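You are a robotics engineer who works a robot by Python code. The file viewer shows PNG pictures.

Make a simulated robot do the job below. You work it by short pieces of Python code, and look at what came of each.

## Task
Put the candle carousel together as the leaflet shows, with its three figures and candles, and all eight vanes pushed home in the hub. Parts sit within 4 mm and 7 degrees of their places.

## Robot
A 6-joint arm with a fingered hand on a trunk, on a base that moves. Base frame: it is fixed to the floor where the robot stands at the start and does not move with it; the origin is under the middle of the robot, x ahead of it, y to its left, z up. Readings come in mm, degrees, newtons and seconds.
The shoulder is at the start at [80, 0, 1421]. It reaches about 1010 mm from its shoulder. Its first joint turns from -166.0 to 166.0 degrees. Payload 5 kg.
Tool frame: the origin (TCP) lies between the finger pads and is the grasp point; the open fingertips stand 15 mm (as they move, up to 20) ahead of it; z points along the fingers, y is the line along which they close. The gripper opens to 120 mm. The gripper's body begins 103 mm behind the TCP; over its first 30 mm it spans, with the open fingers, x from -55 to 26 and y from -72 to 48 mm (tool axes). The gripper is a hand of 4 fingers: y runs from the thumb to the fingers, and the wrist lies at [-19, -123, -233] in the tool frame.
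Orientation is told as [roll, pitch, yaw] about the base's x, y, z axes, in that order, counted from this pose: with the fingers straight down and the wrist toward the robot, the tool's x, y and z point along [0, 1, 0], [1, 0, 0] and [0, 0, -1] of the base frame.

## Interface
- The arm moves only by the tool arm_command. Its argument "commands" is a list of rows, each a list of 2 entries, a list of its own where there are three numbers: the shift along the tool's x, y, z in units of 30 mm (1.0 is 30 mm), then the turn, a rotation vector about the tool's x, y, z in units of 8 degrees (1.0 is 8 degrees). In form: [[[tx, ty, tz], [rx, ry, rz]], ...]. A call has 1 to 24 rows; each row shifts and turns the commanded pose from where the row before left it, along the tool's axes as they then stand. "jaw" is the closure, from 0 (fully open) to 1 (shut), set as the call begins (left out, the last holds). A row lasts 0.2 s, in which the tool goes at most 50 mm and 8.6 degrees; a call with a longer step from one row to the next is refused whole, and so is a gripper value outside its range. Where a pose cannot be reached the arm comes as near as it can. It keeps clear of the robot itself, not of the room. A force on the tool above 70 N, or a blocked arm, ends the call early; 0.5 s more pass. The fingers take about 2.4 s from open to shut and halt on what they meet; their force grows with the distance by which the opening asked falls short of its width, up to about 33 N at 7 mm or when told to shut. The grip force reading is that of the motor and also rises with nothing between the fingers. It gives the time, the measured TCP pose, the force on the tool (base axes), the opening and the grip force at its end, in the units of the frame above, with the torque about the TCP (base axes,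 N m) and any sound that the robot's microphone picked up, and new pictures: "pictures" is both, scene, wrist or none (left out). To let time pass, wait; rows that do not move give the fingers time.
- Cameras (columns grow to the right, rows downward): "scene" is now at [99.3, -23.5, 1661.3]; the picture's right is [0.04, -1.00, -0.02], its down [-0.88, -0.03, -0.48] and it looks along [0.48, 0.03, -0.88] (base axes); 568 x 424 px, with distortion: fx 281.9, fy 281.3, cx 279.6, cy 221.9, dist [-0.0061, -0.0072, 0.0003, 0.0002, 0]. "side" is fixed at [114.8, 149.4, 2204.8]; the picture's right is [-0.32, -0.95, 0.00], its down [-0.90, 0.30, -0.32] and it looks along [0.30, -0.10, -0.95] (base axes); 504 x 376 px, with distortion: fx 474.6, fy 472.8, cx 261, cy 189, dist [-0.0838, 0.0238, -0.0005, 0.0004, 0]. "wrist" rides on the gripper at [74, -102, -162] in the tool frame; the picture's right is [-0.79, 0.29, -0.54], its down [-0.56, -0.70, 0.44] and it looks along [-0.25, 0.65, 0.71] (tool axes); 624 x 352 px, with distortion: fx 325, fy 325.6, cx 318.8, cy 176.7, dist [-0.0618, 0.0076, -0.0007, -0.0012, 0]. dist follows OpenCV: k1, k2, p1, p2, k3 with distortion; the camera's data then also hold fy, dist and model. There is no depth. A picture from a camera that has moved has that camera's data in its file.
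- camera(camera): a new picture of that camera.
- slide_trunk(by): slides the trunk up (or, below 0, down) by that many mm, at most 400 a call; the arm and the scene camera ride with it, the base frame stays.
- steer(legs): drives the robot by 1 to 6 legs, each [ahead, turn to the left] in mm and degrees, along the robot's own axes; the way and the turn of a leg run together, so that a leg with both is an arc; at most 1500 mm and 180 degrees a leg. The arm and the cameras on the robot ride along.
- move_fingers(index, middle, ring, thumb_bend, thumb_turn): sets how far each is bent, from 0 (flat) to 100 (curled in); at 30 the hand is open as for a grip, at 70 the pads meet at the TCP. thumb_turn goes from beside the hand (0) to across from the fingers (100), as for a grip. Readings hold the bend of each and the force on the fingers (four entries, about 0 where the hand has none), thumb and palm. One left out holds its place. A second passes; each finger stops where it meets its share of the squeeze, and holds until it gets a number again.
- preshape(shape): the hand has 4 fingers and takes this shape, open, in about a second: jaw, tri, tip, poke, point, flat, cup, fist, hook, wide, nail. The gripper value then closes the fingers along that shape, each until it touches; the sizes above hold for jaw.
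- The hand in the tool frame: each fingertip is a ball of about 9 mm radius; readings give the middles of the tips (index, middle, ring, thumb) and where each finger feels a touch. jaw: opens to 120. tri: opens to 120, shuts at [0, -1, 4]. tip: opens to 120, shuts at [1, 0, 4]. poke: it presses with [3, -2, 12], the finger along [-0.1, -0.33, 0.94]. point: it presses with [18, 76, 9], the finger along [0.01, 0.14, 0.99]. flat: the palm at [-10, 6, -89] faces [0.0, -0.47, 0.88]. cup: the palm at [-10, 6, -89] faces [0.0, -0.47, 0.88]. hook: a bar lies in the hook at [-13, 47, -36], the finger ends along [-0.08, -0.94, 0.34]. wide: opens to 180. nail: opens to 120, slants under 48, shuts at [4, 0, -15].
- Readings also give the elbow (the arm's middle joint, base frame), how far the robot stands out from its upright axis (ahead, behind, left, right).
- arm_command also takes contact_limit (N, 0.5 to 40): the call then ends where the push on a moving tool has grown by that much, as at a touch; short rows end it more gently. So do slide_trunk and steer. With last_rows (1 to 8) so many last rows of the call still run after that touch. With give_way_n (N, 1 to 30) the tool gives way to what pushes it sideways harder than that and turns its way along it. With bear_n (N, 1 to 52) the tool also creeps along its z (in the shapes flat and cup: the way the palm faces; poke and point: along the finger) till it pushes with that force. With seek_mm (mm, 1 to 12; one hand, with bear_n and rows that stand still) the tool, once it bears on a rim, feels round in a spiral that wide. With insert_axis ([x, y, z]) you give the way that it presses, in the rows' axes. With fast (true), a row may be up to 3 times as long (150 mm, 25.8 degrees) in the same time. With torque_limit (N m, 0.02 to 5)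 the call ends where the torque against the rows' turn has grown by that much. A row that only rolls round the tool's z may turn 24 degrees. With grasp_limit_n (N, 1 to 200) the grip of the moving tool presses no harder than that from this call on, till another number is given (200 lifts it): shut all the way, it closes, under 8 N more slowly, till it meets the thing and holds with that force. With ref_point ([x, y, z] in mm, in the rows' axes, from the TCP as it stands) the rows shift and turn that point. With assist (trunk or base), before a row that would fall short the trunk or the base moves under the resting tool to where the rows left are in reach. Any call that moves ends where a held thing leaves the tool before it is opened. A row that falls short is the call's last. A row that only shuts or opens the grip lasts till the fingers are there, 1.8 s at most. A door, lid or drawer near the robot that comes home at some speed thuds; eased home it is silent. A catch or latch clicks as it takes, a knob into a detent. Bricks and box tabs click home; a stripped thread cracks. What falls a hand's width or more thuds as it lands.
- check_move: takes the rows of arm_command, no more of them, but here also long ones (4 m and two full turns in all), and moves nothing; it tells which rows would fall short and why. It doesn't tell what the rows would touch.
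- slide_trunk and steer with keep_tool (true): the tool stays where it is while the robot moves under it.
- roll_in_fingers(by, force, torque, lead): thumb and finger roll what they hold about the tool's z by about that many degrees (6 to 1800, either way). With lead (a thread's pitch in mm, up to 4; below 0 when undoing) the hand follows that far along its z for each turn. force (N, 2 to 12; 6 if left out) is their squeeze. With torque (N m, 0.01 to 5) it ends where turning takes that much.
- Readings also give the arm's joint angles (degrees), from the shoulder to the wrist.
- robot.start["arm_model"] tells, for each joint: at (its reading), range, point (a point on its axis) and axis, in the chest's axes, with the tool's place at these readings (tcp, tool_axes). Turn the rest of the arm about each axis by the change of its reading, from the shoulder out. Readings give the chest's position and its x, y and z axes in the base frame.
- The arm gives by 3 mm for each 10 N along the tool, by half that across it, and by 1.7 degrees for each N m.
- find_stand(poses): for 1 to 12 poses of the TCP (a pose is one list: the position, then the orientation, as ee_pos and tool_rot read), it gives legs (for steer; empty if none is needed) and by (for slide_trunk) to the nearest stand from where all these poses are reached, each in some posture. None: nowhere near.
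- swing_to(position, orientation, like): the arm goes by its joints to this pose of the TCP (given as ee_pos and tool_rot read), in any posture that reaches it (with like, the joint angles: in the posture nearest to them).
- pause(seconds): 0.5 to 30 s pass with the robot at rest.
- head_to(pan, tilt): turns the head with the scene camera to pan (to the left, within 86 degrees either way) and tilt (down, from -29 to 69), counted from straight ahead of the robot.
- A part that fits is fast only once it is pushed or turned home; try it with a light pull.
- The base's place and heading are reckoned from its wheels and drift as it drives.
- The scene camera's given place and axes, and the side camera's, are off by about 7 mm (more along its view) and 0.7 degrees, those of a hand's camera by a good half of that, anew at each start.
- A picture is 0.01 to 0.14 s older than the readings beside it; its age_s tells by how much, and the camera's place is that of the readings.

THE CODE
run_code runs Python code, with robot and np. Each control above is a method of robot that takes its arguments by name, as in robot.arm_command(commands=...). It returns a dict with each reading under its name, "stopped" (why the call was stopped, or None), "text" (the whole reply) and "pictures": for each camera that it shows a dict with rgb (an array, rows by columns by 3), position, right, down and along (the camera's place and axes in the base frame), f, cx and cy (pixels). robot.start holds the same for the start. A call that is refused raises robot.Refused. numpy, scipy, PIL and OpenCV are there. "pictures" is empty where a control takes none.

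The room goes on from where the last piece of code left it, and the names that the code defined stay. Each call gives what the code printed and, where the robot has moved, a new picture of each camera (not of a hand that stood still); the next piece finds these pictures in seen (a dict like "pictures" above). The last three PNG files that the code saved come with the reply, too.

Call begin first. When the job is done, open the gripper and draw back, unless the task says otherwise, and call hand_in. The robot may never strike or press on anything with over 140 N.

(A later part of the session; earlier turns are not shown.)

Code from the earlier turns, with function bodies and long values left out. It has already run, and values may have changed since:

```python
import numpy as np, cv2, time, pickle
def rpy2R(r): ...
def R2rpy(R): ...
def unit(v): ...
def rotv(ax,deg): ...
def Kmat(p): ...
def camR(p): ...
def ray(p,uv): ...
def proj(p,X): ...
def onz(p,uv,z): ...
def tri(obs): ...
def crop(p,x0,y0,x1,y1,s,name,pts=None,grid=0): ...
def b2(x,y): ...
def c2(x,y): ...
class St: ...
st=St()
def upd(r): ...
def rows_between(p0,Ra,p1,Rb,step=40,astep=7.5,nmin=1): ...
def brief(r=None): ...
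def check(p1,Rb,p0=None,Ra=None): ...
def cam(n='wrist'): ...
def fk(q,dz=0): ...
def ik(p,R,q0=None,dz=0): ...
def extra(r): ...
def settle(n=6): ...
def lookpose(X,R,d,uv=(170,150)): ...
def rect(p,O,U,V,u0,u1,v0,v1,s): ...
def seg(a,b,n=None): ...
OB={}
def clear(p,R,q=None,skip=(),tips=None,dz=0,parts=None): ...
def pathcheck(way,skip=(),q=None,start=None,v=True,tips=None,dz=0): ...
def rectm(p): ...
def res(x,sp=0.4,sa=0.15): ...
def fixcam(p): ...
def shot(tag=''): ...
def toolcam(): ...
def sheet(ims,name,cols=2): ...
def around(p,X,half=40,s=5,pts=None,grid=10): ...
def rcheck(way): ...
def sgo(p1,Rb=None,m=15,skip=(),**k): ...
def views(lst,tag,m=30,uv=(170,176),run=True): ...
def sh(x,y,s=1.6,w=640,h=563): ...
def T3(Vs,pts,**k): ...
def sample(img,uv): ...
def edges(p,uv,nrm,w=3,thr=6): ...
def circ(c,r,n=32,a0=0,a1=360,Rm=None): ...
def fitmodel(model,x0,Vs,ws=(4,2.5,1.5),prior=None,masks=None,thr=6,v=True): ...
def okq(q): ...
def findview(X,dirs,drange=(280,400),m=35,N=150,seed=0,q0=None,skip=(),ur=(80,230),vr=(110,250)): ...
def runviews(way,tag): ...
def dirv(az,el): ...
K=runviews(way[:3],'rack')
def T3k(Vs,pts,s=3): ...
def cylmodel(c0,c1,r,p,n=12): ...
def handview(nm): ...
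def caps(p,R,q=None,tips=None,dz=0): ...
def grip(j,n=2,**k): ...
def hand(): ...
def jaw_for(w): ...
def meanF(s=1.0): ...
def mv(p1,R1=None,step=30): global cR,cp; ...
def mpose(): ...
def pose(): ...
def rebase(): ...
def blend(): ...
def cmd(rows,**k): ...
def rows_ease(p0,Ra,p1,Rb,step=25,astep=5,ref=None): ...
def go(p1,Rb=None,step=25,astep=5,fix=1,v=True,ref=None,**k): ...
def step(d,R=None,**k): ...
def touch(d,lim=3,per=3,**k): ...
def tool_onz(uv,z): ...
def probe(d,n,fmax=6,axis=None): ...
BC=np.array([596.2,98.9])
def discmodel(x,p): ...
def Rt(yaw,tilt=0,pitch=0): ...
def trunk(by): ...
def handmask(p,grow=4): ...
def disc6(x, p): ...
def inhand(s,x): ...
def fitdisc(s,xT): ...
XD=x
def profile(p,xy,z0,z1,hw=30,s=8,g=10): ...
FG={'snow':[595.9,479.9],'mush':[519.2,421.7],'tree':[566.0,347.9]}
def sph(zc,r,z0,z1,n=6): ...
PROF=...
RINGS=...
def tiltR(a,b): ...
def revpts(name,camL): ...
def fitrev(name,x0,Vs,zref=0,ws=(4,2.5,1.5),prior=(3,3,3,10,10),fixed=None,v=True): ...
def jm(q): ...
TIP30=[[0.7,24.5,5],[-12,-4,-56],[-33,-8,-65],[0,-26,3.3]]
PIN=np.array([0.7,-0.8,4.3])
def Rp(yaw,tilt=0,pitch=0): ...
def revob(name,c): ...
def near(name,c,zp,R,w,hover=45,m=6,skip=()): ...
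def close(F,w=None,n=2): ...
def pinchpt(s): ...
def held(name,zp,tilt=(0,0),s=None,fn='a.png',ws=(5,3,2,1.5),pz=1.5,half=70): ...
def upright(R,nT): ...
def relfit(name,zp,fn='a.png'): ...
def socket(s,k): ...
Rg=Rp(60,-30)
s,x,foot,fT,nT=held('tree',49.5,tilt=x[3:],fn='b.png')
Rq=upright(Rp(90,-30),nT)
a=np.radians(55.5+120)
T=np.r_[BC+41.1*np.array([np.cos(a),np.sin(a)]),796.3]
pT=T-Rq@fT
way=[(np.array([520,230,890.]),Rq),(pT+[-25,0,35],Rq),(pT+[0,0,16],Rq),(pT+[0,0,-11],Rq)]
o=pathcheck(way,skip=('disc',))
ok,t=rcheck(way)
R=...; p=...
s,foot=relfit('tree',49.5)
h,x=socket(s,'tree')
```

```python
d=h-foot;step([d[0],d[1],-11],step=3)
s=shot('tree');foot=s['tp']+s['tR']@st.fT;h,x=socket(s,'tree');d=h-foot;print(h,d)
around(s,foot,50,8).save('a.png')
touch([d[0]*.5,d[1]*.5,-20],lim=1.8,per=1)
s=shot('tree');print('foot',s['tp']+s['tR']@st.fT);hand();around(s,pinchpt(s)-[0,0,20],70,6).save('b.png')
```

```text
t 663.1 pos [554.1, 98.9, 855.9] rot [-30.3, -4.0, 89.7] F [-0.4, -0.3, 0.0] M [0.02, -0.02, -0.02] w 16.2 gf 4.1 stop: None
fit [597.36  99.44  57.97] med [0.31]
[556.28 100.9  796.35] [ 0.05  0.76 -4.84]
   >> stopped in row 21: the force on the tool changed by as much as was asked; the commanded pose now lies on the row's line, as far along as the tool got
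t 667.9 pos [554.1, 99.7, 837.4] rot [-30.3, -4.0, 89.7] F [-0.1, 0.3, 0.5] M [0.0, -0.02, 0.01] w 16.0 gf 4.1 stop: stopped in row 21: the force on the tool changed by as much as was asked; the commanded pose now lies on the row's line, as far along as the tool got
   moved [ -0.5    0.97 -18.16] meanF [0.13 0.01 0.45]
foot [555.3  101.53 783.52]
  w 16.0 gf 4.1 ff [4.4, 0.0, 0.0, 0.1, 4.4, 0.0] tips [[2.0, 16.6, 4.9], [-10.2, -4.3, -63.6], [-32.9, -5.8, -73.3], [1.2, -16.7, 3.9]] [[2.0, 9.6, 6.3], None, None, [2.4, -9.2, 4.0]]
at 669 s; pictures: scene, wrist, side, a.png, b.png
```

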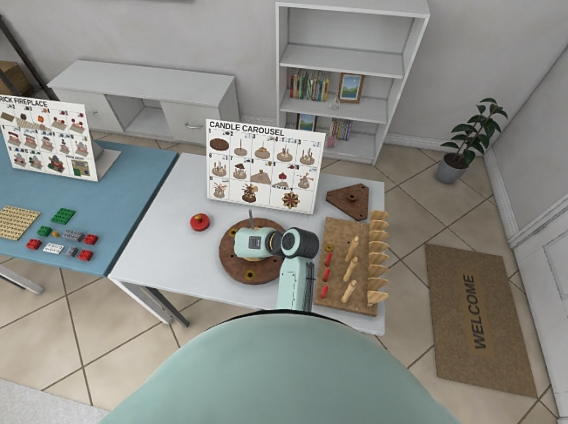

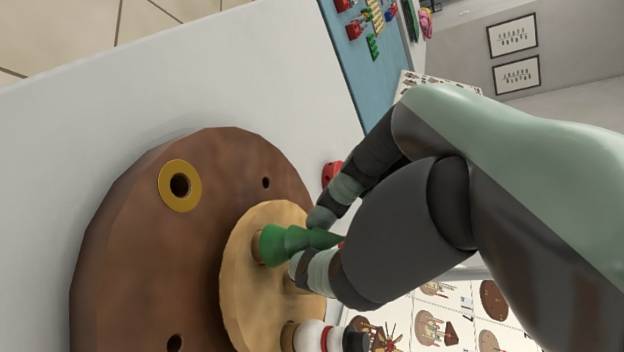

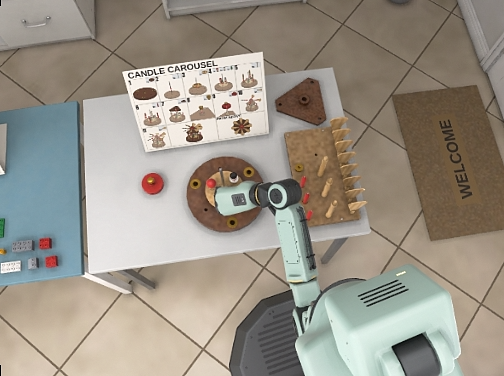

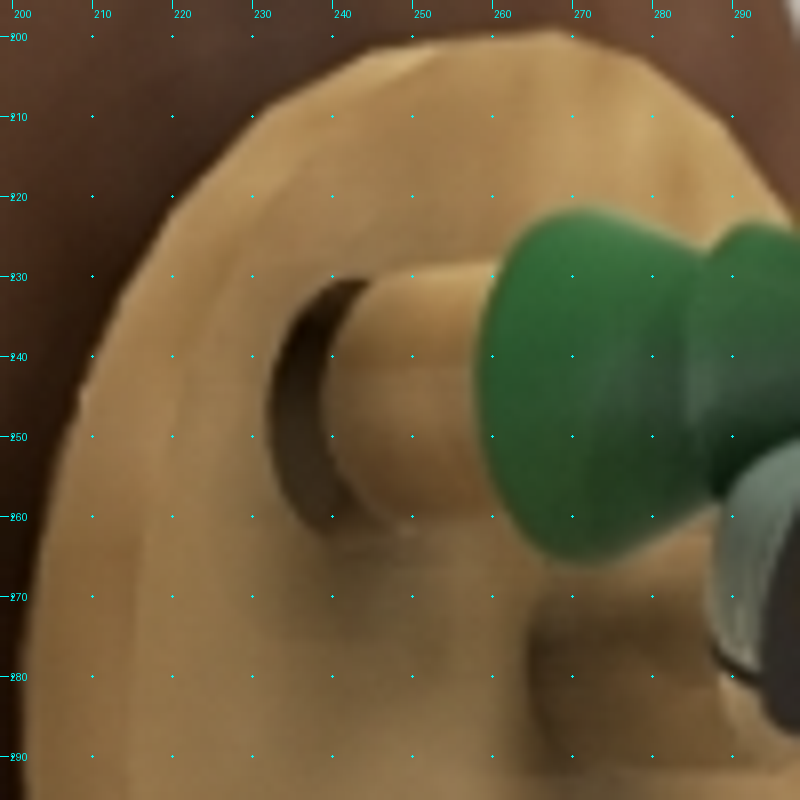

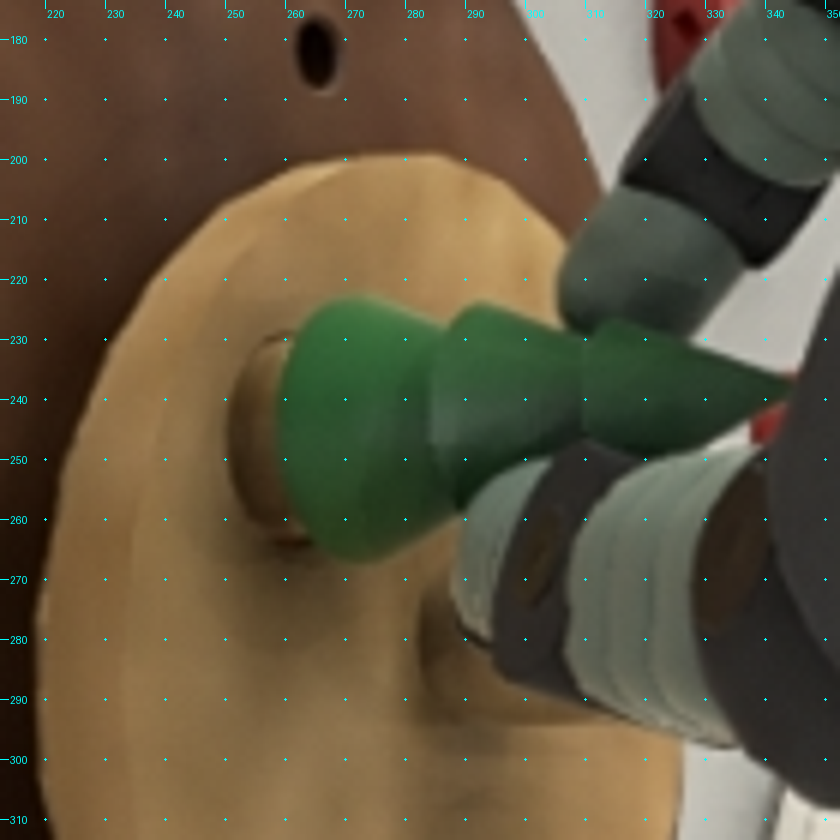

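```python
step([0,2.0,1.2])
grip(jaw_for(42),n=3)
p,R=pose();go(p+[0,0,30]-R[:,2]*12,step=6,fix=0)
OB['tree']=revob('tree',[555.3,102,785])
p,R=pose();sgo(p+[-30,0,30],R,m=3,fix=0)
s=shot('chk');h,x=socket(s,'tree');crop(s,100,120,380,352,4,'a.png',pts=proj(s,disc6(np.r_[x[0],x[1],XD[2],0,0,x[2]],s)[0]))
```

```text
t 670.1 pos [554.4, 101.1, 840.1] rot [-30.3, -4.0, 89.7] F [0.1, 0.1, 0.0] M [0.02, 0.0, 0.03] w 16.0 gf 4.5 stop: None
  w 40.5 gf 0.1 ff [0.0, 0.1, 0.0, 0.1, 0.1, 0.1] tips [[-0.1, 30.4, 5.8], [-11.4, -4.8, -54.9], [-33.2, -8.5, -66.7], [0.3, -31.2, 4.0]] 
t 676.3 pos [547.3, 102.1, 880.3] rot [-30.3, -4.0, 89.7] F [0.2, 0.2, 0.1] M [0.02, -0.02, -0.03] w 40.5 gf 0.1 stop: None
t 678.0 pos [516.8, 100.8, 910.3] rot [-30.3, -4.0, 89.7] F [-0.1, -0.6, -0.6] M [0.01, -0.01, -0.02] w 40.5 gf 0.1 stop: None
fit [595.55  98.95  55.79] med [0.32]
at 678 s; pictures: scene, wrist, side, a.png
```

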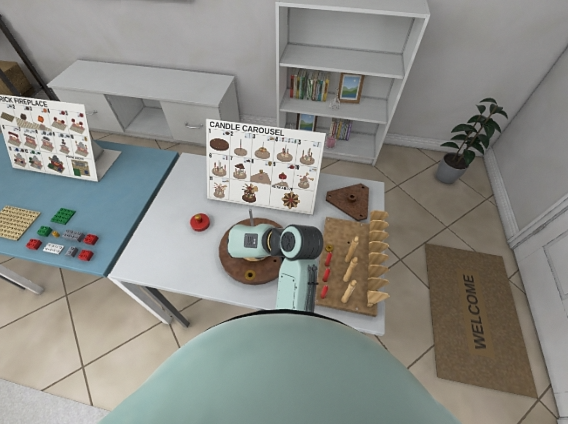

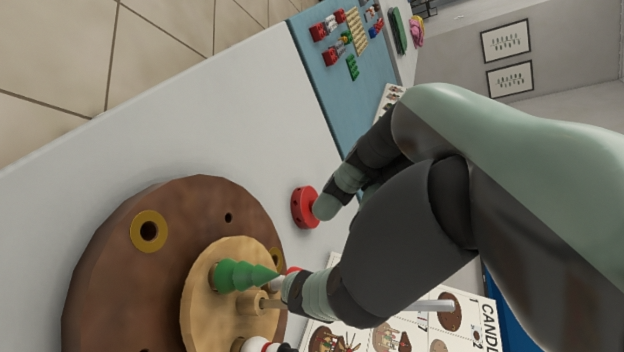

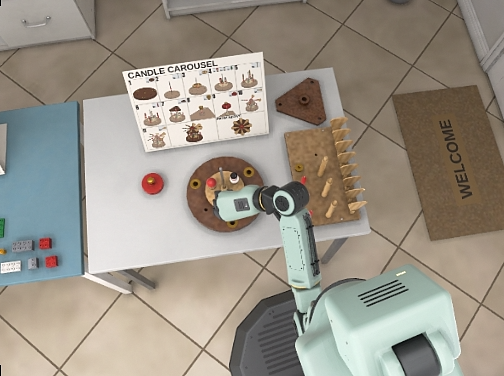

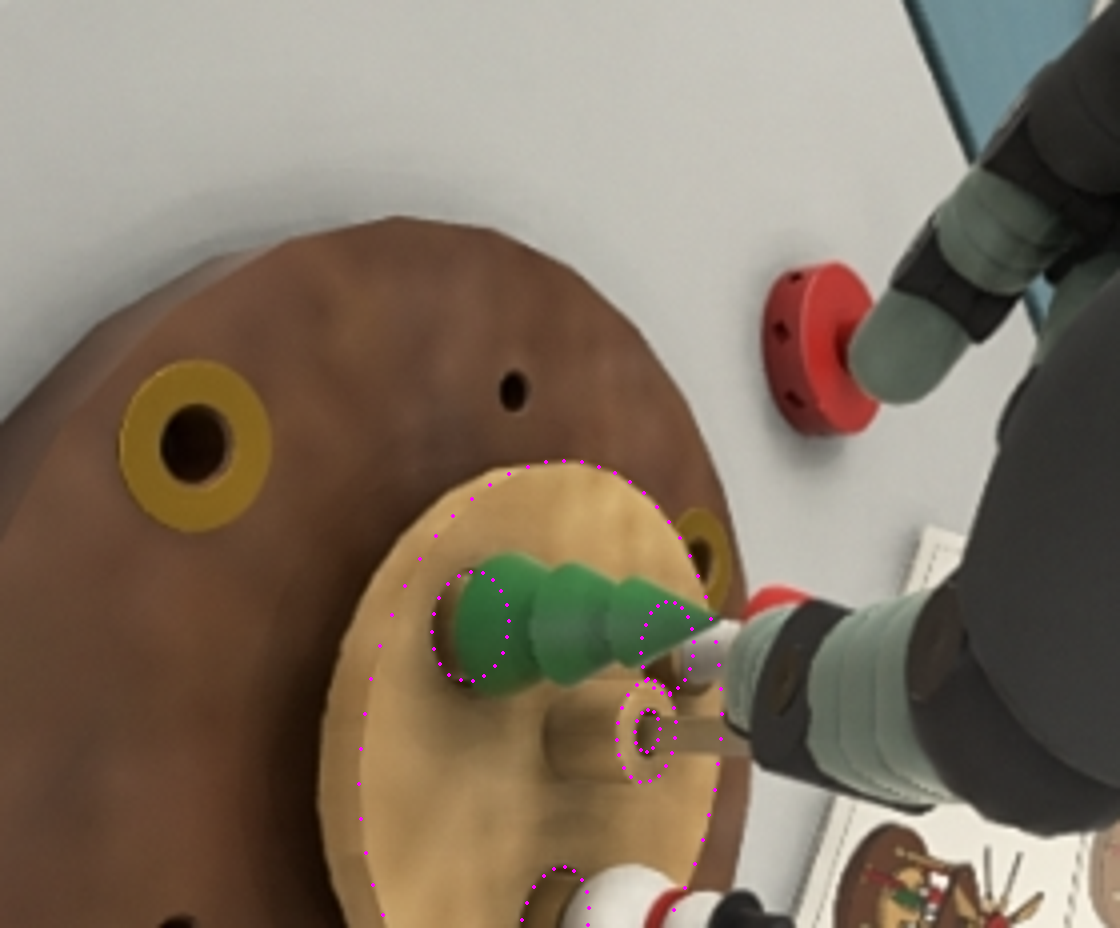

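```python
sheet([profile(K[0],[558.7,-212.3],750,915,hw=20,s=7),profile(K[0],[489.4,-200.4],750,915,hw=20,s=7),profile(K[1],[558.7,-212.3],750,915,hw=20,s=7),profile(K[0],[540.6,-142.8],750,915,hw=20,s=7),profile(K[0],[599.5,-152.5],750,915,hw=20,s=7)],'a.png',5)
```

```text
at 678 s; pictures: a.png
```

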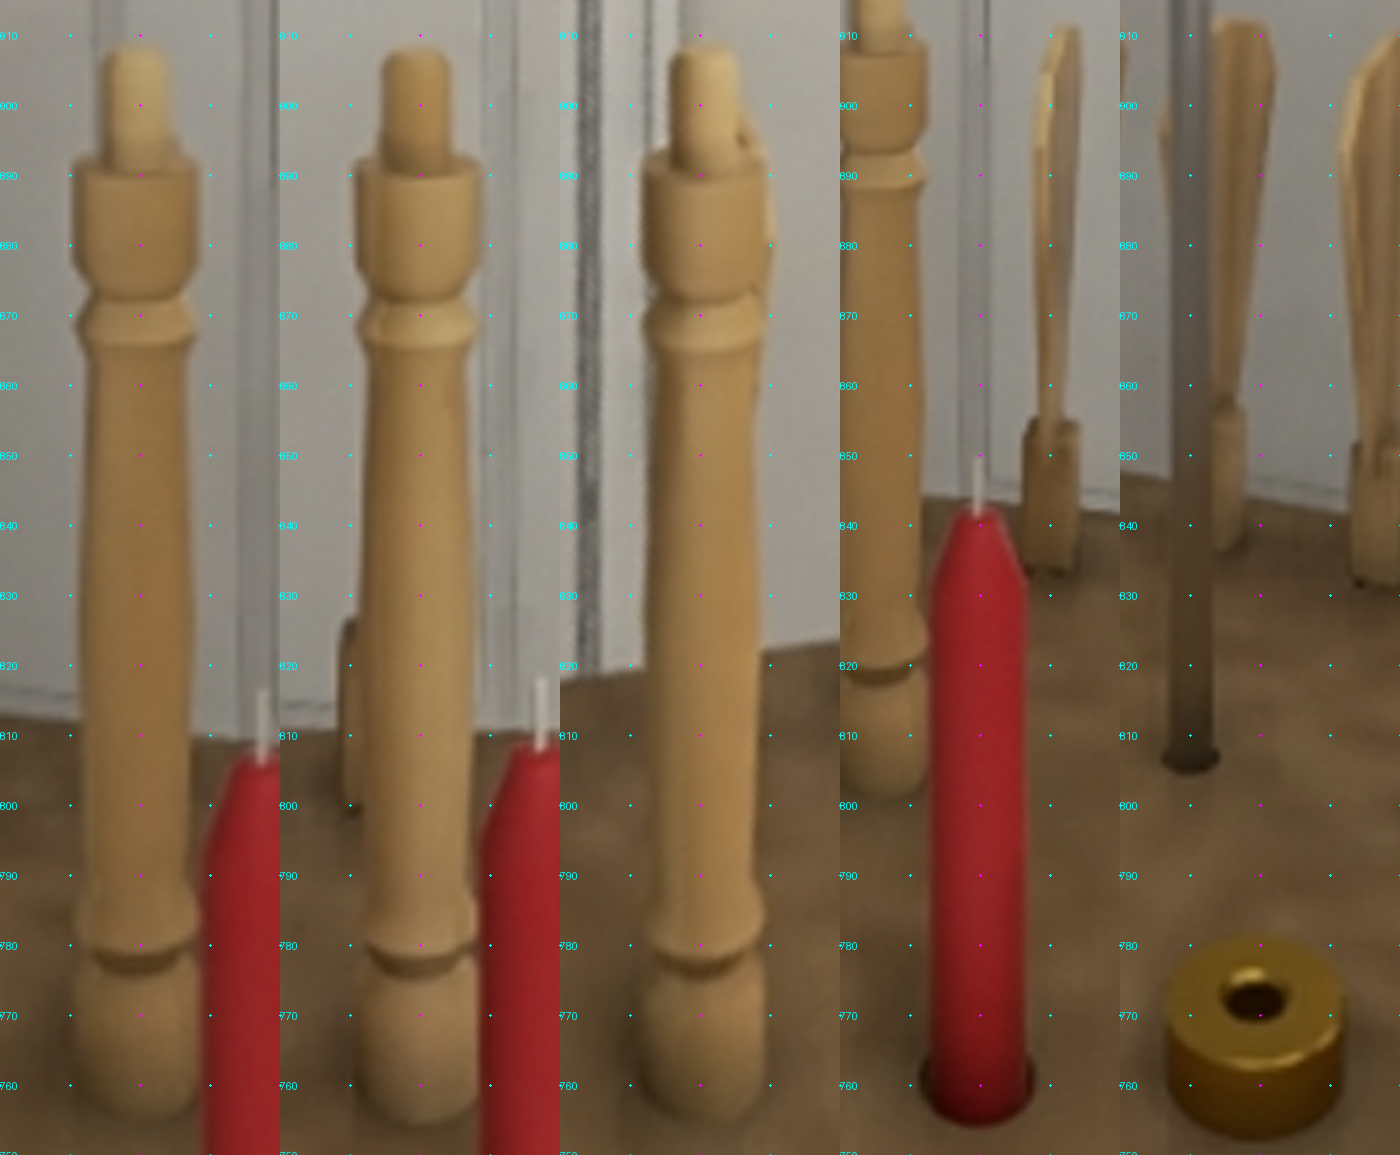

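```python
PROF['post']=[(0,4.1),(1,4.95),(15.9,4.95),(16,9),(29,9),(35,6.8),(39,8.8),(44,7.4),(81,8.3),(119,7.3),(123.5,8.8),(128,6.7),(133,9),(146.4,9),(146.5,4.95),(161.5,4.95),(162.4,4.1)]
RINGS['post']=[(0.6,4.6),(16,9),(146.4,9),(162.2,4.3)]
PROF['postin']=[(16,9)]+PROF['post'][4:];RINGS['postin']=RINGS['post'][1:]
PROF['cand']=[(0,6.0),(0.8,6.8),(86,6.8),(97,3),(97.1,.8),(104.5,.8)];RINGS['cand']=[(0.5,6.5)]
PROF['candin']=[(20,6.8)]+PROF['cand'][2:];RINGS['candin']=[(97,3)]
PS=[np.array(a) for a in([558.7,-212.3],[489.4,-200.4],[420.2,-188.5])]
CS=[np.array(a) for a in([540.6,-142.8],[486.1,-133.4],[431.6,-124.0])]
OB.pop('posts')
for i in range(3): OB['post%d'%i]=revob('post',[*PS[i],745]);OB['cand%d'%i]=revob('cand',[*CS[i],745])
# vanes from tips seen in the rack views
for a,b,c in (((697,380),(854,388),(838,723)),((690,464),(799,470),(767,743)),((683,548),(745,553),(685,766)),(None,(692,636),(594,791)),((668,741),(584,803),(486,819)),(None,(531,886),(364,852)),((653,951),(476,970),(221,890))):
    print(*T3k(K,[a,b,c]))
```

```text
[ 680.29 -331.53  873.72] [5.35 1.34 4.4 ]
[ 639.43 -324.31  873.72] [4.09 0.99 3.2 ]
[ 599.5  -317.47  873.72] [4.29 1.22 3.18]
[ 558.08 -312.46  872.68] [0.21 0.21]
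[ 512.91 -254.63  891.3 ] [11.29  8.19 10.03]
[ 473.55 -249.15  894.29] [7.17 7.17]
[ 443.5  -243.76  890.8 ] [9.56 8.33 9.97]
at 678 s; pictures: none, as the robot has not moved
```

```python
for p,pts in ((K[0],[(440,367),(408,537),(374,730),(341,946)]),(K[1],[(626,243),(570,321),(516,404),(459,486),(348,654),(236,824)]),(K[2],[(168,586),(414,564),(517,552),(680,540)])):
    print([onz(p,(a[0]/3-.5,a[1]/3-.5),761)[:2].round(1).tolist() for a in pts])
```

```text
[[686.5, -317.3], [605.8, -301.9], [525.4, -286.6], [445.7, -272.9]]
[[682.5, -316.0], [642.9, -307.4], [602.3, -301.5], [562.5, -293.1], [482.7, -278.7], [403.2, -263.0]]
[[445.2, -271.0], [525.7, -285.1], [566.9, -290.6], [645.1, -305.8]]
at 678 s; pictures: none, as the robot has not moved
```

```python
RU=unit([np.cos(np.radians(-10.2)),np.sin(np.radians(-10.2)),0]);RW=np.cross([0,0,1],RU)
VS=[np.array([404.0,-264.3,761])+RU*40.6*k for k in range(8)]
print(np.array(VS))
OB.pop('vanes')
for k,c in enumerate(VS):
    OB['vane%d'%k]=np.array([c+RW*u*min(28,7+max(0,z-25)*.28)+[0,0,z] for z in np.arange(0,121,8) for u in np.linspace(-1,1,7)])
def search(c,zs,tilts,yaws,skip=(),tips=TIP30,dz=0,m=8,pitch=0):
    out=[]
    for tilt in tilts:
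        for yaw in yaws:
            R=Rp(yaw,tilt,pitch);ps=[np.r_[c[:2],z]-R@PIN for z in zs]
            cl=min(clear(p,R,tips=tips,skip=skip) for p in ps)
            if cl[0]<m: continue
            q=np.array([-np.degrees(np.arctan2(c[1],c[0]-80)),10,0,100,yaw*.3,-70,-yaw*.7]);j=99
            for p in ps:
                q,e=ik(p,R,q,dz);j=min(j,jm(q)-e*3,clear(p,R,q,tips=tips,skip=skip,dz=dz,parts=('fore','upper'))[0]/2)
            if j>-3: out.append((tilt,yaw,round(cl[0]),round(j)))
    return out
for i in range(3): print('post',i,search(PS[i],[884,930],(-30,-15,8),range(-90,151,15),skip=('post%d'%i,)))
HO={'F':np.array([679.8,91.3]),'L':np.array([560.5,175.0]),'R':np.array([547.8,30.2])}
for k,c in HO.items(): print(k,search(c,[888,925],(-30,-15,8),range(-90,151,15)))
```

```text
[[ 404.   -264.3   761.  ]
 [ 443.96 -271.49  761.  ]
 [ 483.92 -278.68  761.  ]
 [ 523.88 -285.87  761.  ]
 [ 563.83 -293.06  761.  ]
 [ 603.79 -300.25  761.  ]
 [ 643.75 -307.44  761.  ]
 [ 683.71 -314.63  761.  ]]
post 0 [(-30, -60, 21, 5), (-30, -45, 26, 13), (-30, -30, 28, 16), (-30, -15, 23, 11), (-30, 0, 16, 8), (-30, 15, 12, 8), (-30, 30, 15, 9), (-30, 45, 21, 12), (-30, 60, 18, 13), (-30, 75, 18, 4), (-15, -75, 16, 1), (-15, -60, 20, 8), (-15, -45, 26, 14), (-15, -30, 27, 15), (-15, -15, 21, 13), (-15, 0, 17, 13), (-15, 15, 18, 14), (-15, 30, 24, 16), (-15, 45, 21, 10), (-15, 60, 19, 3), (8, -90, 17, 4), (8, -75, 15, 11), (8, -60, 18, 13), (8, -45, 24, 12), (8, -30, 20, 13), (8, -15, 18, 15), (8, 0, 21, 16), (8, 15, 27, 10), (8, 30, 24, 4), (8, 45, 20, -2)]
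post 1 [(-30, -60, 18, 2), (-30, -45, 9, 10), (-30, -15, 13, 2), (-30, 0, 16, -1), (-30, 15, 12, -2), (-30, 30, 15, 0), (-30, 45, 22, 4), (-30, 60, 22, 8), (-30, 75, 18, -1), (-15, -60, 22, 5), (-15, -45, 18, 9), (-15, -30, 11, 5), (-15, -15, 12, 3), (-15, 0, 17, 4), (-15, 15, 18, 6), (-15, 30, 24, 9), (-15, 45, 23, 5), (8, -90, 12, 2), (8, -75, 14, 7), (8, -60, 20, 4), (8, -45, 27, 3), (8, -30, 20, 4), (8, -15, 13, 7), (8, 0, 13, 11), (8, 15, 19, 5), (8, 30, 17, -1)]
post 2 [(-30, -60, 18, 0), (-30, -45, 9, 2), (-30, 60, 17, 2), (-15, -60, 22, 3), (-15, -45, 18, -1), (-15, 30, 28, 1), (-15, 45, 22, 0), (8, -90, 13, 1), (8, -15, 13, -1), (8, 0, 13, 3), (8, 15, 19, 0)]
F [(-30, -45, 52, 3), (-30, -30, 51, 10), (-30, -15, 42, 18), (-30, 0, 26, 25), (-30, 15, 13, 23), (-15, -60, 54, -1), (-15, -45, 49, 6), (-15, -30, 42, 13), (-15, -15, 29, 19), (-15, 0, 19, 25), (-15, 15, 14, 24), (-15, 30, 15, 23), (-15, 45, 19, 24), (-15, 60, 23, 23), (-15, 75, 27, 17), (-15, 90, 28, 11), (-15, 105, 25, 4), (8, -75, 12, 2), (8, -60, 12, 9), (8, -45, 17, 16), (8, -30, 21, 22), (8, -15, 17, 23), (8, 0, 21, 24), (8, 15, 30, 25), (8, 30, 42, 23), (8, 45, 44, 18), (8, 60, 47, 13), (8, 75, 52, 7), (8, 90, 58, 2)]
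L [(-30, -15, 49, 5), (-30, 0, 55, 13), (-30, 15, 59, 14), (-30, 30, 59, 10), (-30, 45, 53, 7), (-30, 60, 49, 6), (-30, 75, 46, 8), (-30, 90, 46, 11), (-30, 105, 42, 13), (-30, 120, 27, 4), (-15, -30, 34, 1), (-15, -15, 35, 8), (-15, 0, 41, 15), (-15, 15, 49, 13), (-15, 30, 53, 11), (-15, 45, 53, 11), (-15, 60, 49, 13), (-15, 75, 46, 16), (-15, 90, 42, 9), (-15, 105, 30, 2), (8, -45, 24, 4), (8, -30, 27, 12), (8, -15, 15, 12), (8, 30, 11, 14), (8, 45, 12, 15), (8, 60, 12, 10), (8, 75, 16, 4)]
R [(-30, 15, 10, 4), (-30, 30, 11, 1), (-30, 45, 20, 0), (-30, 60, 35, 2), (-30, 75, 41, 6), (-30, 90, 44, 10), (-30, 105, 47, 0), (-15, -45, 27, -1), (-15, -30, 28, 6), (-15, -15, 25, 10), (-15, 0, 24, 7), (-15, 15, 22, 5), (-15, 30, 17, 6), (-15, 45, 17, 7), (-15, 60, 26, 11), (-15, 75, 37, 6), (-15, 90, 34, -1), (8, -60, 51, 3), (8, -45, 56, 8), (8, -30, 56, 6), (8, -15, 51, 5), (8, 0, 47, 6), (8, 15, 44, 9), (8, 30, 32, 13), (8, 45, 22, 7), (8, 60, 18, 0)]
at 678 s; pictures: none, as the robot has not moved
```

```python
def near(name,c,zp,R,w,hover=45,m=6,skip=(),ob=None):
    c=np.array(c,float);OB.pop(ob or name,None)
    pg=c+[0,0,zp]-R@PIN
    o=pathcheck([(pg+[0,0,hover],R),(pg,R)],skip=skip);assert min(a[0][0] for a in o)>m and max(a[1] for a in o)<1
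    ok,t=rcheck([(pg+[0,0,hover],R),(pg,R)]);assert ok,t
    sgo(pg+[0,0,hover],R,m=m,skip=skip);s=shot(name)
    x,mm=fitrev(name,[*c,0,0],[s],prior=(4,4,.15,.1,.1));print('hover err',x[:3]-c);assert np.linalg.norm(x[:3]-c)<3.5
    c[:2]=(c[:2]+x[:2])/2;pg=c+[0,0,zp]-R@PIN
    go(pg,R,step=8);s2=shot(name)
    x,m2=fitrev(name,[*(c+[0,0,zp]),0,0],[s2],zref=zp,prior=(4,4,.15,.5,.5))
    e=x[:3]-(s2['tp']+s2['tR']@PIN);print('pinch err',e)
    sheet([around(s,c+[0,0,zp*.7],90,4.5,pts=mm(s)),around(s2,c+[0,0,zp*.7],90,4.5,pts=m2(s2))],'a.png')
    return c,e
grip(jaw_for(36))
p,R=pose()
way=[(p+[0,0,110],R),(np.array([540,-40,1040.]),Rp(30,-25)),(np.array([560,-200,990.]),Rp(-30,-30))]
o=pathcheck(way);print(rcheck(way))
for p,R in way: sgo(p,R,fix=0,m=12)
Rg=Rp(-30,-30)
c,e=near('postin',[*PS[0],745],139,Rg,36,ob='post0')
```

```text
w 38.4 gf 0.1 ff [0.0, 0.0, 0.1, 0.0, 0.0, 0.0] tips [[0.9, 26.8, 5.2], [-10.5, -4.1, -56.2], [-32.5, -7.8, -64.9], [0.1, -27.7, 2.5]] 
[ 518.19  100.71 1019.69] [-30.3  -4.   89.7] clear (61.2, 'f2', 'rod') ikerr 0.0 jump 4 [   6.32    9.59    0.    136.49   47.06 -110.11  -74.08]
[ 540.  -40. 1040.] [-24.98  -3.4   29.48] clear (65.2, 'f0', 'rod') ikerr 0.0 jump 5 [   7.14   10.21    0.    143.98    6.83 -107.26  -39.58]
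[ 560. -200.  990.] [-29.99  -3.43 -30.22] clear (72.2, 'f0', 'post0') ikerr 0.0 jump 5 [   6.48   15.2     0.    121.58  -39.32 -100.22   -5.83]
(True, 'every row is in reach')
t 682.6 pos [517.9, 100.9, 1018.9] rot [-30.3, -3.9, 89.7] F [-0.3, 0.6, 0.3] M [-0.01, 0.01, -0.02] w 38.4 gf 0.0 stop: None
t 687.3 pos [539.4, -38.4, 1040.0] rot [-24.9, -3.3, 29.4] F [0.3, -0.2, 0.7] M [0.01, 0.01, -0.01] w 38.4 gf 0.1 stop: None
t 692.0 pos [559.1, -198.8, 992.0] rot [-30.3, -3.4, -30.3] F [-0.4, 0.5, 0.3] M [-0.03, 0.02, 0.02] w 38.4 gf 0.0 stop: None
[ 559.96 -211.25  933.11] [-29.99  -3.43 -30.22] clear (37.8, 'th', 'post1') ikerr 0.0 jump 4 [  8.05  10.58   0.   116.61 -37.73 -91.99  -0.75]
[ 559.96 -211.25  888.11] [-29.99  -3.43 -30.22] clear (27.5, 'th', 'post1') ikerr 0.0 jump 3 [  8.05   7.71   0.   111.99 -37.81 -86.06   3.84]
t 696.0 pos [560.1, -212.5, 934.5] rot [-30.2, -3.2, -30.2] F [-0.1, -0.3, 1.7] M [0.01, -0.01, 0.0] w 38.4 gf 0.0 stop: None
fit [ 558.67 -213.21  745.03    0.31   -0.01] med [0.2]
hover err [-0.03 -0.91  0.03]
t 699.9 pos [559.4, -209.5, 887.5] rot [-30.2, -3.2, -30.2] F [0.0, 0.4, -1.4] M [0.02, -0.01, -0.05] w 38.4 gf 0.0 stop: None
fit [ 558.76 -212.17  883.97    0.35    0.13] med [0.21]
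pinch err [ 0.57 -0.85  1.21]
at 700 s; pictures: scene, wrist, side, a.png
```

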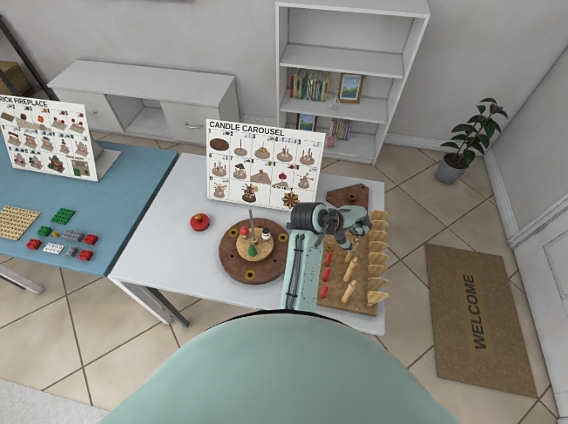

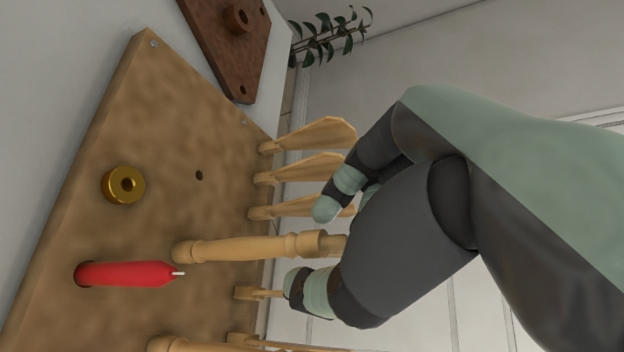

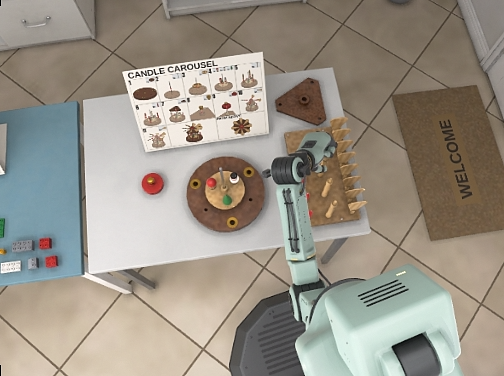

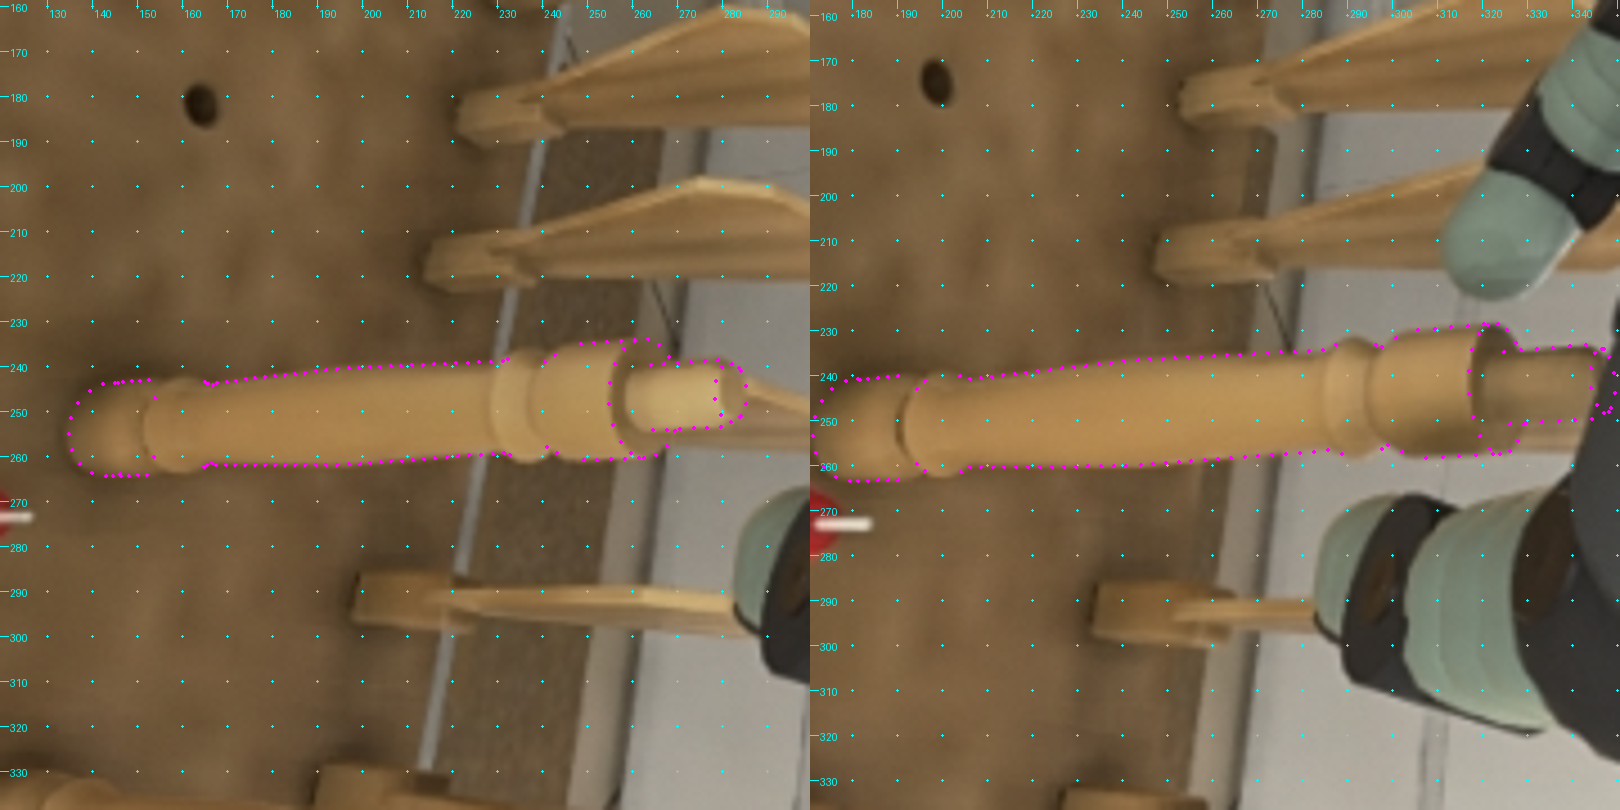

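```python
step(e*[.6,.6,0])
close(5,w=25)
touch([0,0,24],lim=2.5,per=1.5);hand()
step([0,0,20],step=5)
s,x,foot,fT,nT=held('post',139,fn='a.png',half=110,ws=(8,5,3,2,1.5))
```

```text
t 701.0 pos [559.5, -211.7, 889.2] rot [-30.2, -3.2, -30.2] F [0.0, -0.3, 0.2] M [-0.02, -0.01, 0.02] w 38.4 gf 0.1 stop: None
  w 25.3 gf 0.0 ff [0.0, 0.0, 0.0, 0.0, 0.0, 0.1] tips [[1.1, 21.1, 5.1], [-10.6, -4.8, -55.5], [-32.8, -7.1, -65.2], [0.6, -23.4, 3.0]] 
  w 13.8 gf 4.6 ff [4.1, 0.0, 0.0, 0.1, 4.0, 0.0] tips [[2.1, 14.6, 4.9], [-10.6, -4.4, -62.2], [-33.1, -7.7, -70.4], [0.5, -17.7, 3.1]] [[1.8, 8.6, 5.5], None, None, [2.3, -9.0, 3.2]]
  w 13.8 gf 4.9 ff [4.2, 0.1, 0.0, 0.0, 4.0, 0.0] tips [[2.1, 14.6, 4.9], [-10.8, -3.4, -67.0], [-32.6, -6.3, -76.4], [0.5, -17.7, 3.1]] [[2.2, 8.3, 5.0], None, None, [1.9, -9.6, 3.1]]
t 710.3 pos [558.6, -212.3, 912.3] rot [-30.2, -3.2, -30.2] F [0.4, -0.9, -0.5] M [0.01, -0.01, -0.02] w 13.7 gf 5.2 stop: None
   moved [-1.52 -0.63 23.89] meanF [-0.2  -0.16 -0.26]
  w 13.7 gf 4.4 ff [4.0, 0.0, 0.0, 0.1, 3.9, 0.0] tips [[2.1, 14.6, 4.9], [-10.9, -3.2, -67.5], [-32.6, -6.3, -76.4], [0.5, -17.7, 3.1]] [[2.0, 7.9, 5.3], None, None, [1.7, -9.0, 2.8]]
t 714.8 pos [560.3, -212.0, 933.4] rot [-30.2, -3.2, -30.2] F [-0.5, -0.2, 0.9] M [0.01, -0.06, 0.01] w 13.7 gf 5.0 stop: None
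fit [ 560.14 -211.5   929.95    0.57    0.9 ] med [0.22]
held: off [0.96 0.37 0.81] tilt [0.57 0.9 ] foot [ 557.95 -210.13  790.97]
at 715 s; pictures: scene, wrist, side, a.png
```

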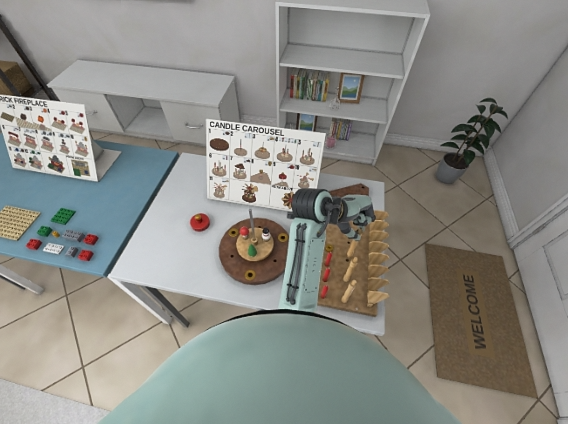

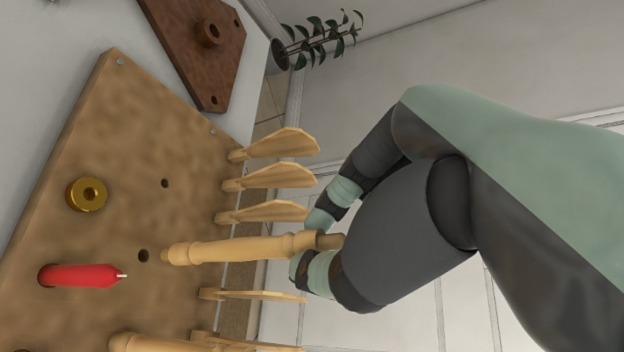

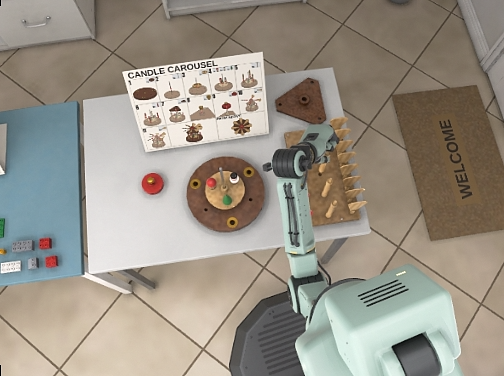

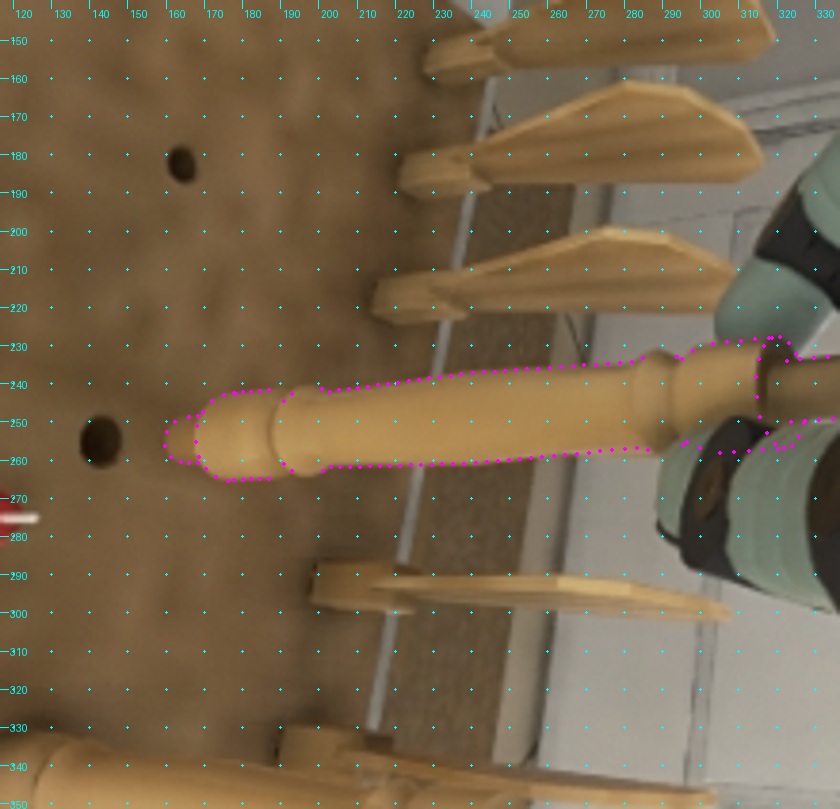

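```python
ZB=765.3
def holefit(s,c,r,z,outer=None):
    def m(x,p):
        a=circ([x[0],x[1],z],r,24)
        if outer: b=circ([x[0],x[1],z+.8],outer,40);return np.vstack([a[0],b[0]]),np.vstack([a[1],b[1]])
        return a
    return np.r_[fitmodel(m,c[:2],[s],ws=(3.5,2,1.5)),z]
def lineup(name,zp,c,r,z,outer=None,half=110,h0=18):
    R=upright(pose()[1],st.nT);T=np.r_[c[:2],z];ds=[]
    go(T+[0,0,h0]-R@st.fT,R,step=8)
    ims=[]
    for h in (h0-5,4.5):
        s=shot(name);n=s['tR']@st.nT
        s,x,foot,st.fT,st.nT=held(name,zp,tilt=(-np.degrees(np.arcsin(n[1])),np.degrees(np.arcsin(n[0]))),s=s,half=half,ws=(4,2.5,1.5))
        hh=holefit(s,c,r,z,outer);d=hh-foot;ds.append(pose()[0][:2]+d[:2]);print('hole',hh,'d',d)
        ims.append(around(s,(hh+foot)/2,30,12,pts=np.vstack([circ(hh,r,16)[0],[foot]]),grid=5))
        go(np.r_[np.mean(ds,0),pose()[0][2]+d[2]+h],step=3)
    s=shot(name);ims.append(around(s,hh,30,12,grid=5));sheet(ims,'b.png',3)
st.fT,st.nT=fT,nT
step([0,0,80],step=12,fix=0)
R=upright(Rp(-30,-30),nT);pT=np.r_[HO['F'],ZB]-R@fT
way=[(np.array([680,-100,1015.]),R),(pT+[8,0,105],R),(pT+[3,0,40],R),(pT-[0,0,16],R)]
o=pathcheck(way);ok,t=rcheck(way);assert ok and min(a[0][0] for a in o)>15
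for p,R in way[:3]: go(p,R,step=14,fix=0)
lineup('post',139,HO['F'],5.35,ZB)
```

```text
t 717.9 pos [560.0, -211.2, 1013.7] rot [-30.2, -3.2, -30.2] F [-1.1, -0.5, -0.5] M [-0.03, -0.03, 0.0] w 13.7 gf 5.1 stop: None
[ 680. -100. 1015.] [-30.28  -4.37 -30.2 ] clear (114.5, 'cam', 'rod') ikerr 0.0 jump 4 [  -6.24   30.55    0.    100.24  -46.62 -101.29    5.24]
[ 688.37   91.07 1012.7 ] [-30.28  -4.37 -30.2 ] clear (71.2, 'th', 'rod') ikerr 0.0 jump 3 [ -25.14   37.76    0.     86.18  -54.2  -108.57   20.54]
[683.37  91.07 947.7 ] [-30.28  -4.37 -30.2 ] clear (57.8, 'th', 'rod') ikerr 0.0 jump 4 [ -25.32   33.43    0.     82.33  -52.36 -103.8    27.46]
[680.37  91.07 891.7 ] [-30.28  -4.37 -30.2 ] clear (54.9, 'th', 'rod') ikerr 0.0 jump 3 [-25.43  30.86   0.    77.11 -51.15 -99.05  33.76]
t 721.8 pos [680.9, -102.7, 1014.3] rot [-30.2, -4.6, -29.9] F [-0.3, -0.7, -0.7] M [-0.01, 0.0, 0.03] w 13.7 gf 5.1 stop: None
t 726.2 pos [689.2, 91.0, 1011.8] rot [-30.2, -4.6, -30.4] F [-0.1, 0.4, -0.7] M [0.01, 0.0, 0.0] w 13.7 gf 4.7 stop: None
t 728.7 pos [682.8, 89.9, 947.0] rot [-30.2, -4.5, -30.3] F [0.5, -0.6, -0.7] M [-0.01, -0.03, 0.0] w 13.7 gf 5.4 stop: None
t 731.8 pos [681.8, 90.9, 925.5] rot [-30.2, -4.5, -30.3] F [-0.1, 0.0, -0.7] M [0.04, 0.01, 0.0] w 13.7 gf 5.2 stop: None
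fit [681.76  89.89 921.45   0.12  -0.06] med [0.2]
held: off [ 1.06 -0.29  0.27] tilt [ 0.12 -0.06] foot [681.92  90.19 782.45]
fit [679.8   91.37] med [0.08]
hole [679.8   91.37 765.3 ] d [ -2.12   1.18 -17.15]
t 733.6 pos [678.1, 92.5, 920.8] rot [-30.2, -4.5, -30.3] F [0.6, -1.0, -1.0] M [-0.02, 0.01, 0.03] w 13.7 gf 4.9 stop: None
fit [677.98  91.09 917.37   0.21  -0.11] med [0.23]
held: off [ 1.08 -0.45  0.35] tilt [ 0.21 -0.11] foot [678.24  91.59 778.37]
fit [679.14  90.59] med [0.16]
hole [679.14  90.59 765.3 ] d [  0.9   -1.   -13.07]
t 735.7 pos [679.7, 90.3, 913.6] rot [-30.2, -4.5, -30.3] F [0.0, 0.0, -0.8] M [-0.01, -0.03, 0.01] w 13.7 gf 4.9 stop: None
at 736 s; pictures: scene, wrist, side, a.png
```

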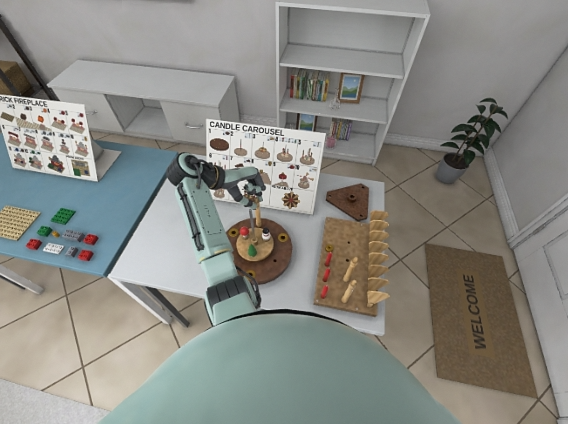

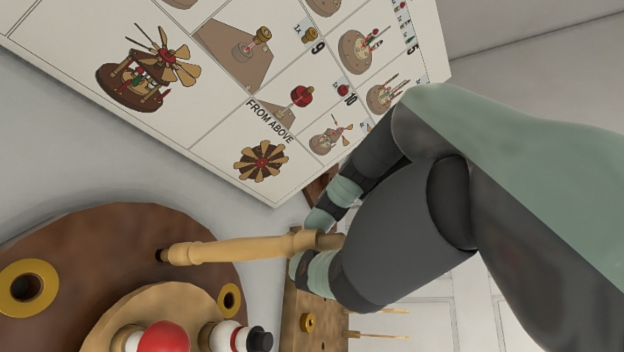

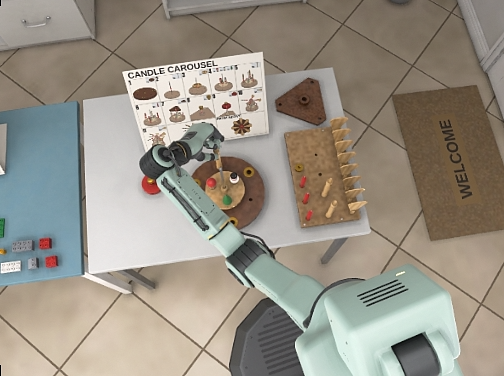

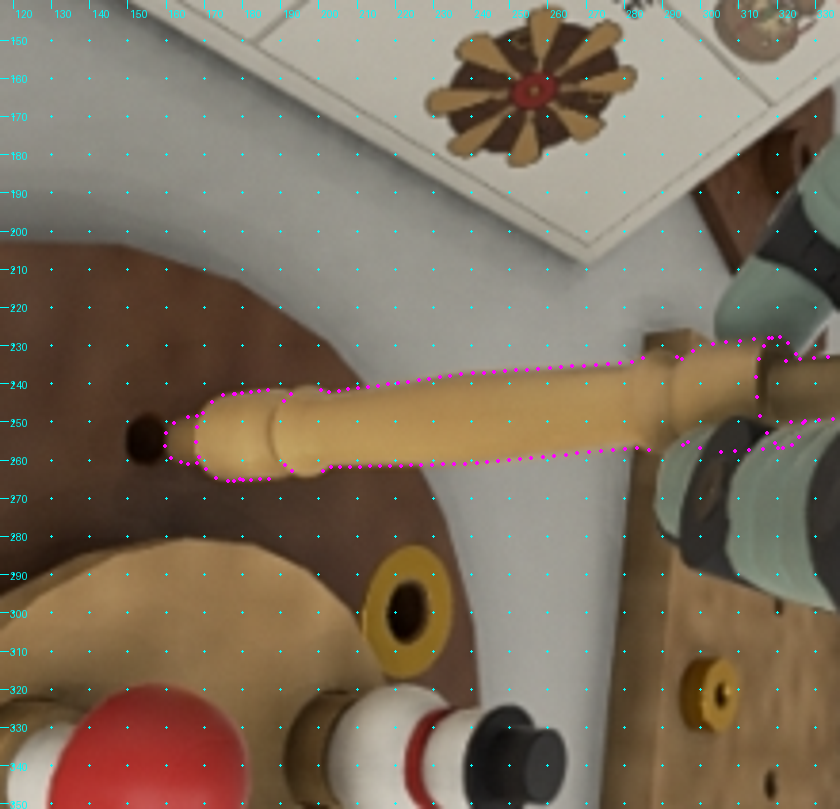

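```python
def insert(name,dz=-24,lim=1.8,fn='a.png'):
    stp=touch([0,0,dz],lim=lim,per=1)
    s=shot(name);foot=s['tp']+s['tR']@st.fT;print('foot',foot);hand()
    around(s,foot+[0,0,60],110,4).save(fn);return foot
import os;print(os.path.getmtime('b.png')-os.path.getmtime('a.png'))
foot=insert('post')
```

```text
3.9120001792907715
   >> stopped in row 22: the force on the tool changed by as much as was asked; the commanded pose now lies on the row's line, as far along as the tool got
t 740.6 pos [678.4, 91.0, 891.9] rot [-30.2, -4.5, -30.3] F [-0.4, 0.0, -0.3] M [-0.05, -0.04, 0.0] w 14.2 gf 5.2 stop: stopped in row 22: the force on the tool changed by as much as was asked; the commanded pose now lies on the row's line, as far along as the tool got
   moved [ -0.59  -0.46 -21.06] meanF [-0.08 -0.12  0.58]
foot [677.88  90.68 749.05]
  w 14.2 gf 4.6 ff [4.2, 0.0, 0.1, 0.0, 4.1, 0.1] tips [[2.1, 14.6, 4.9], [-10.9, -3.2, -67.5], [-32.6, -6.3, -76.4], [0.5, -17.7, 3.1]] [[2.3, 8.4, 3.6], None, None, [1.1, -9.8, 2.4]]
at 742 s; pictures: scene, wrist, side, a.png
```

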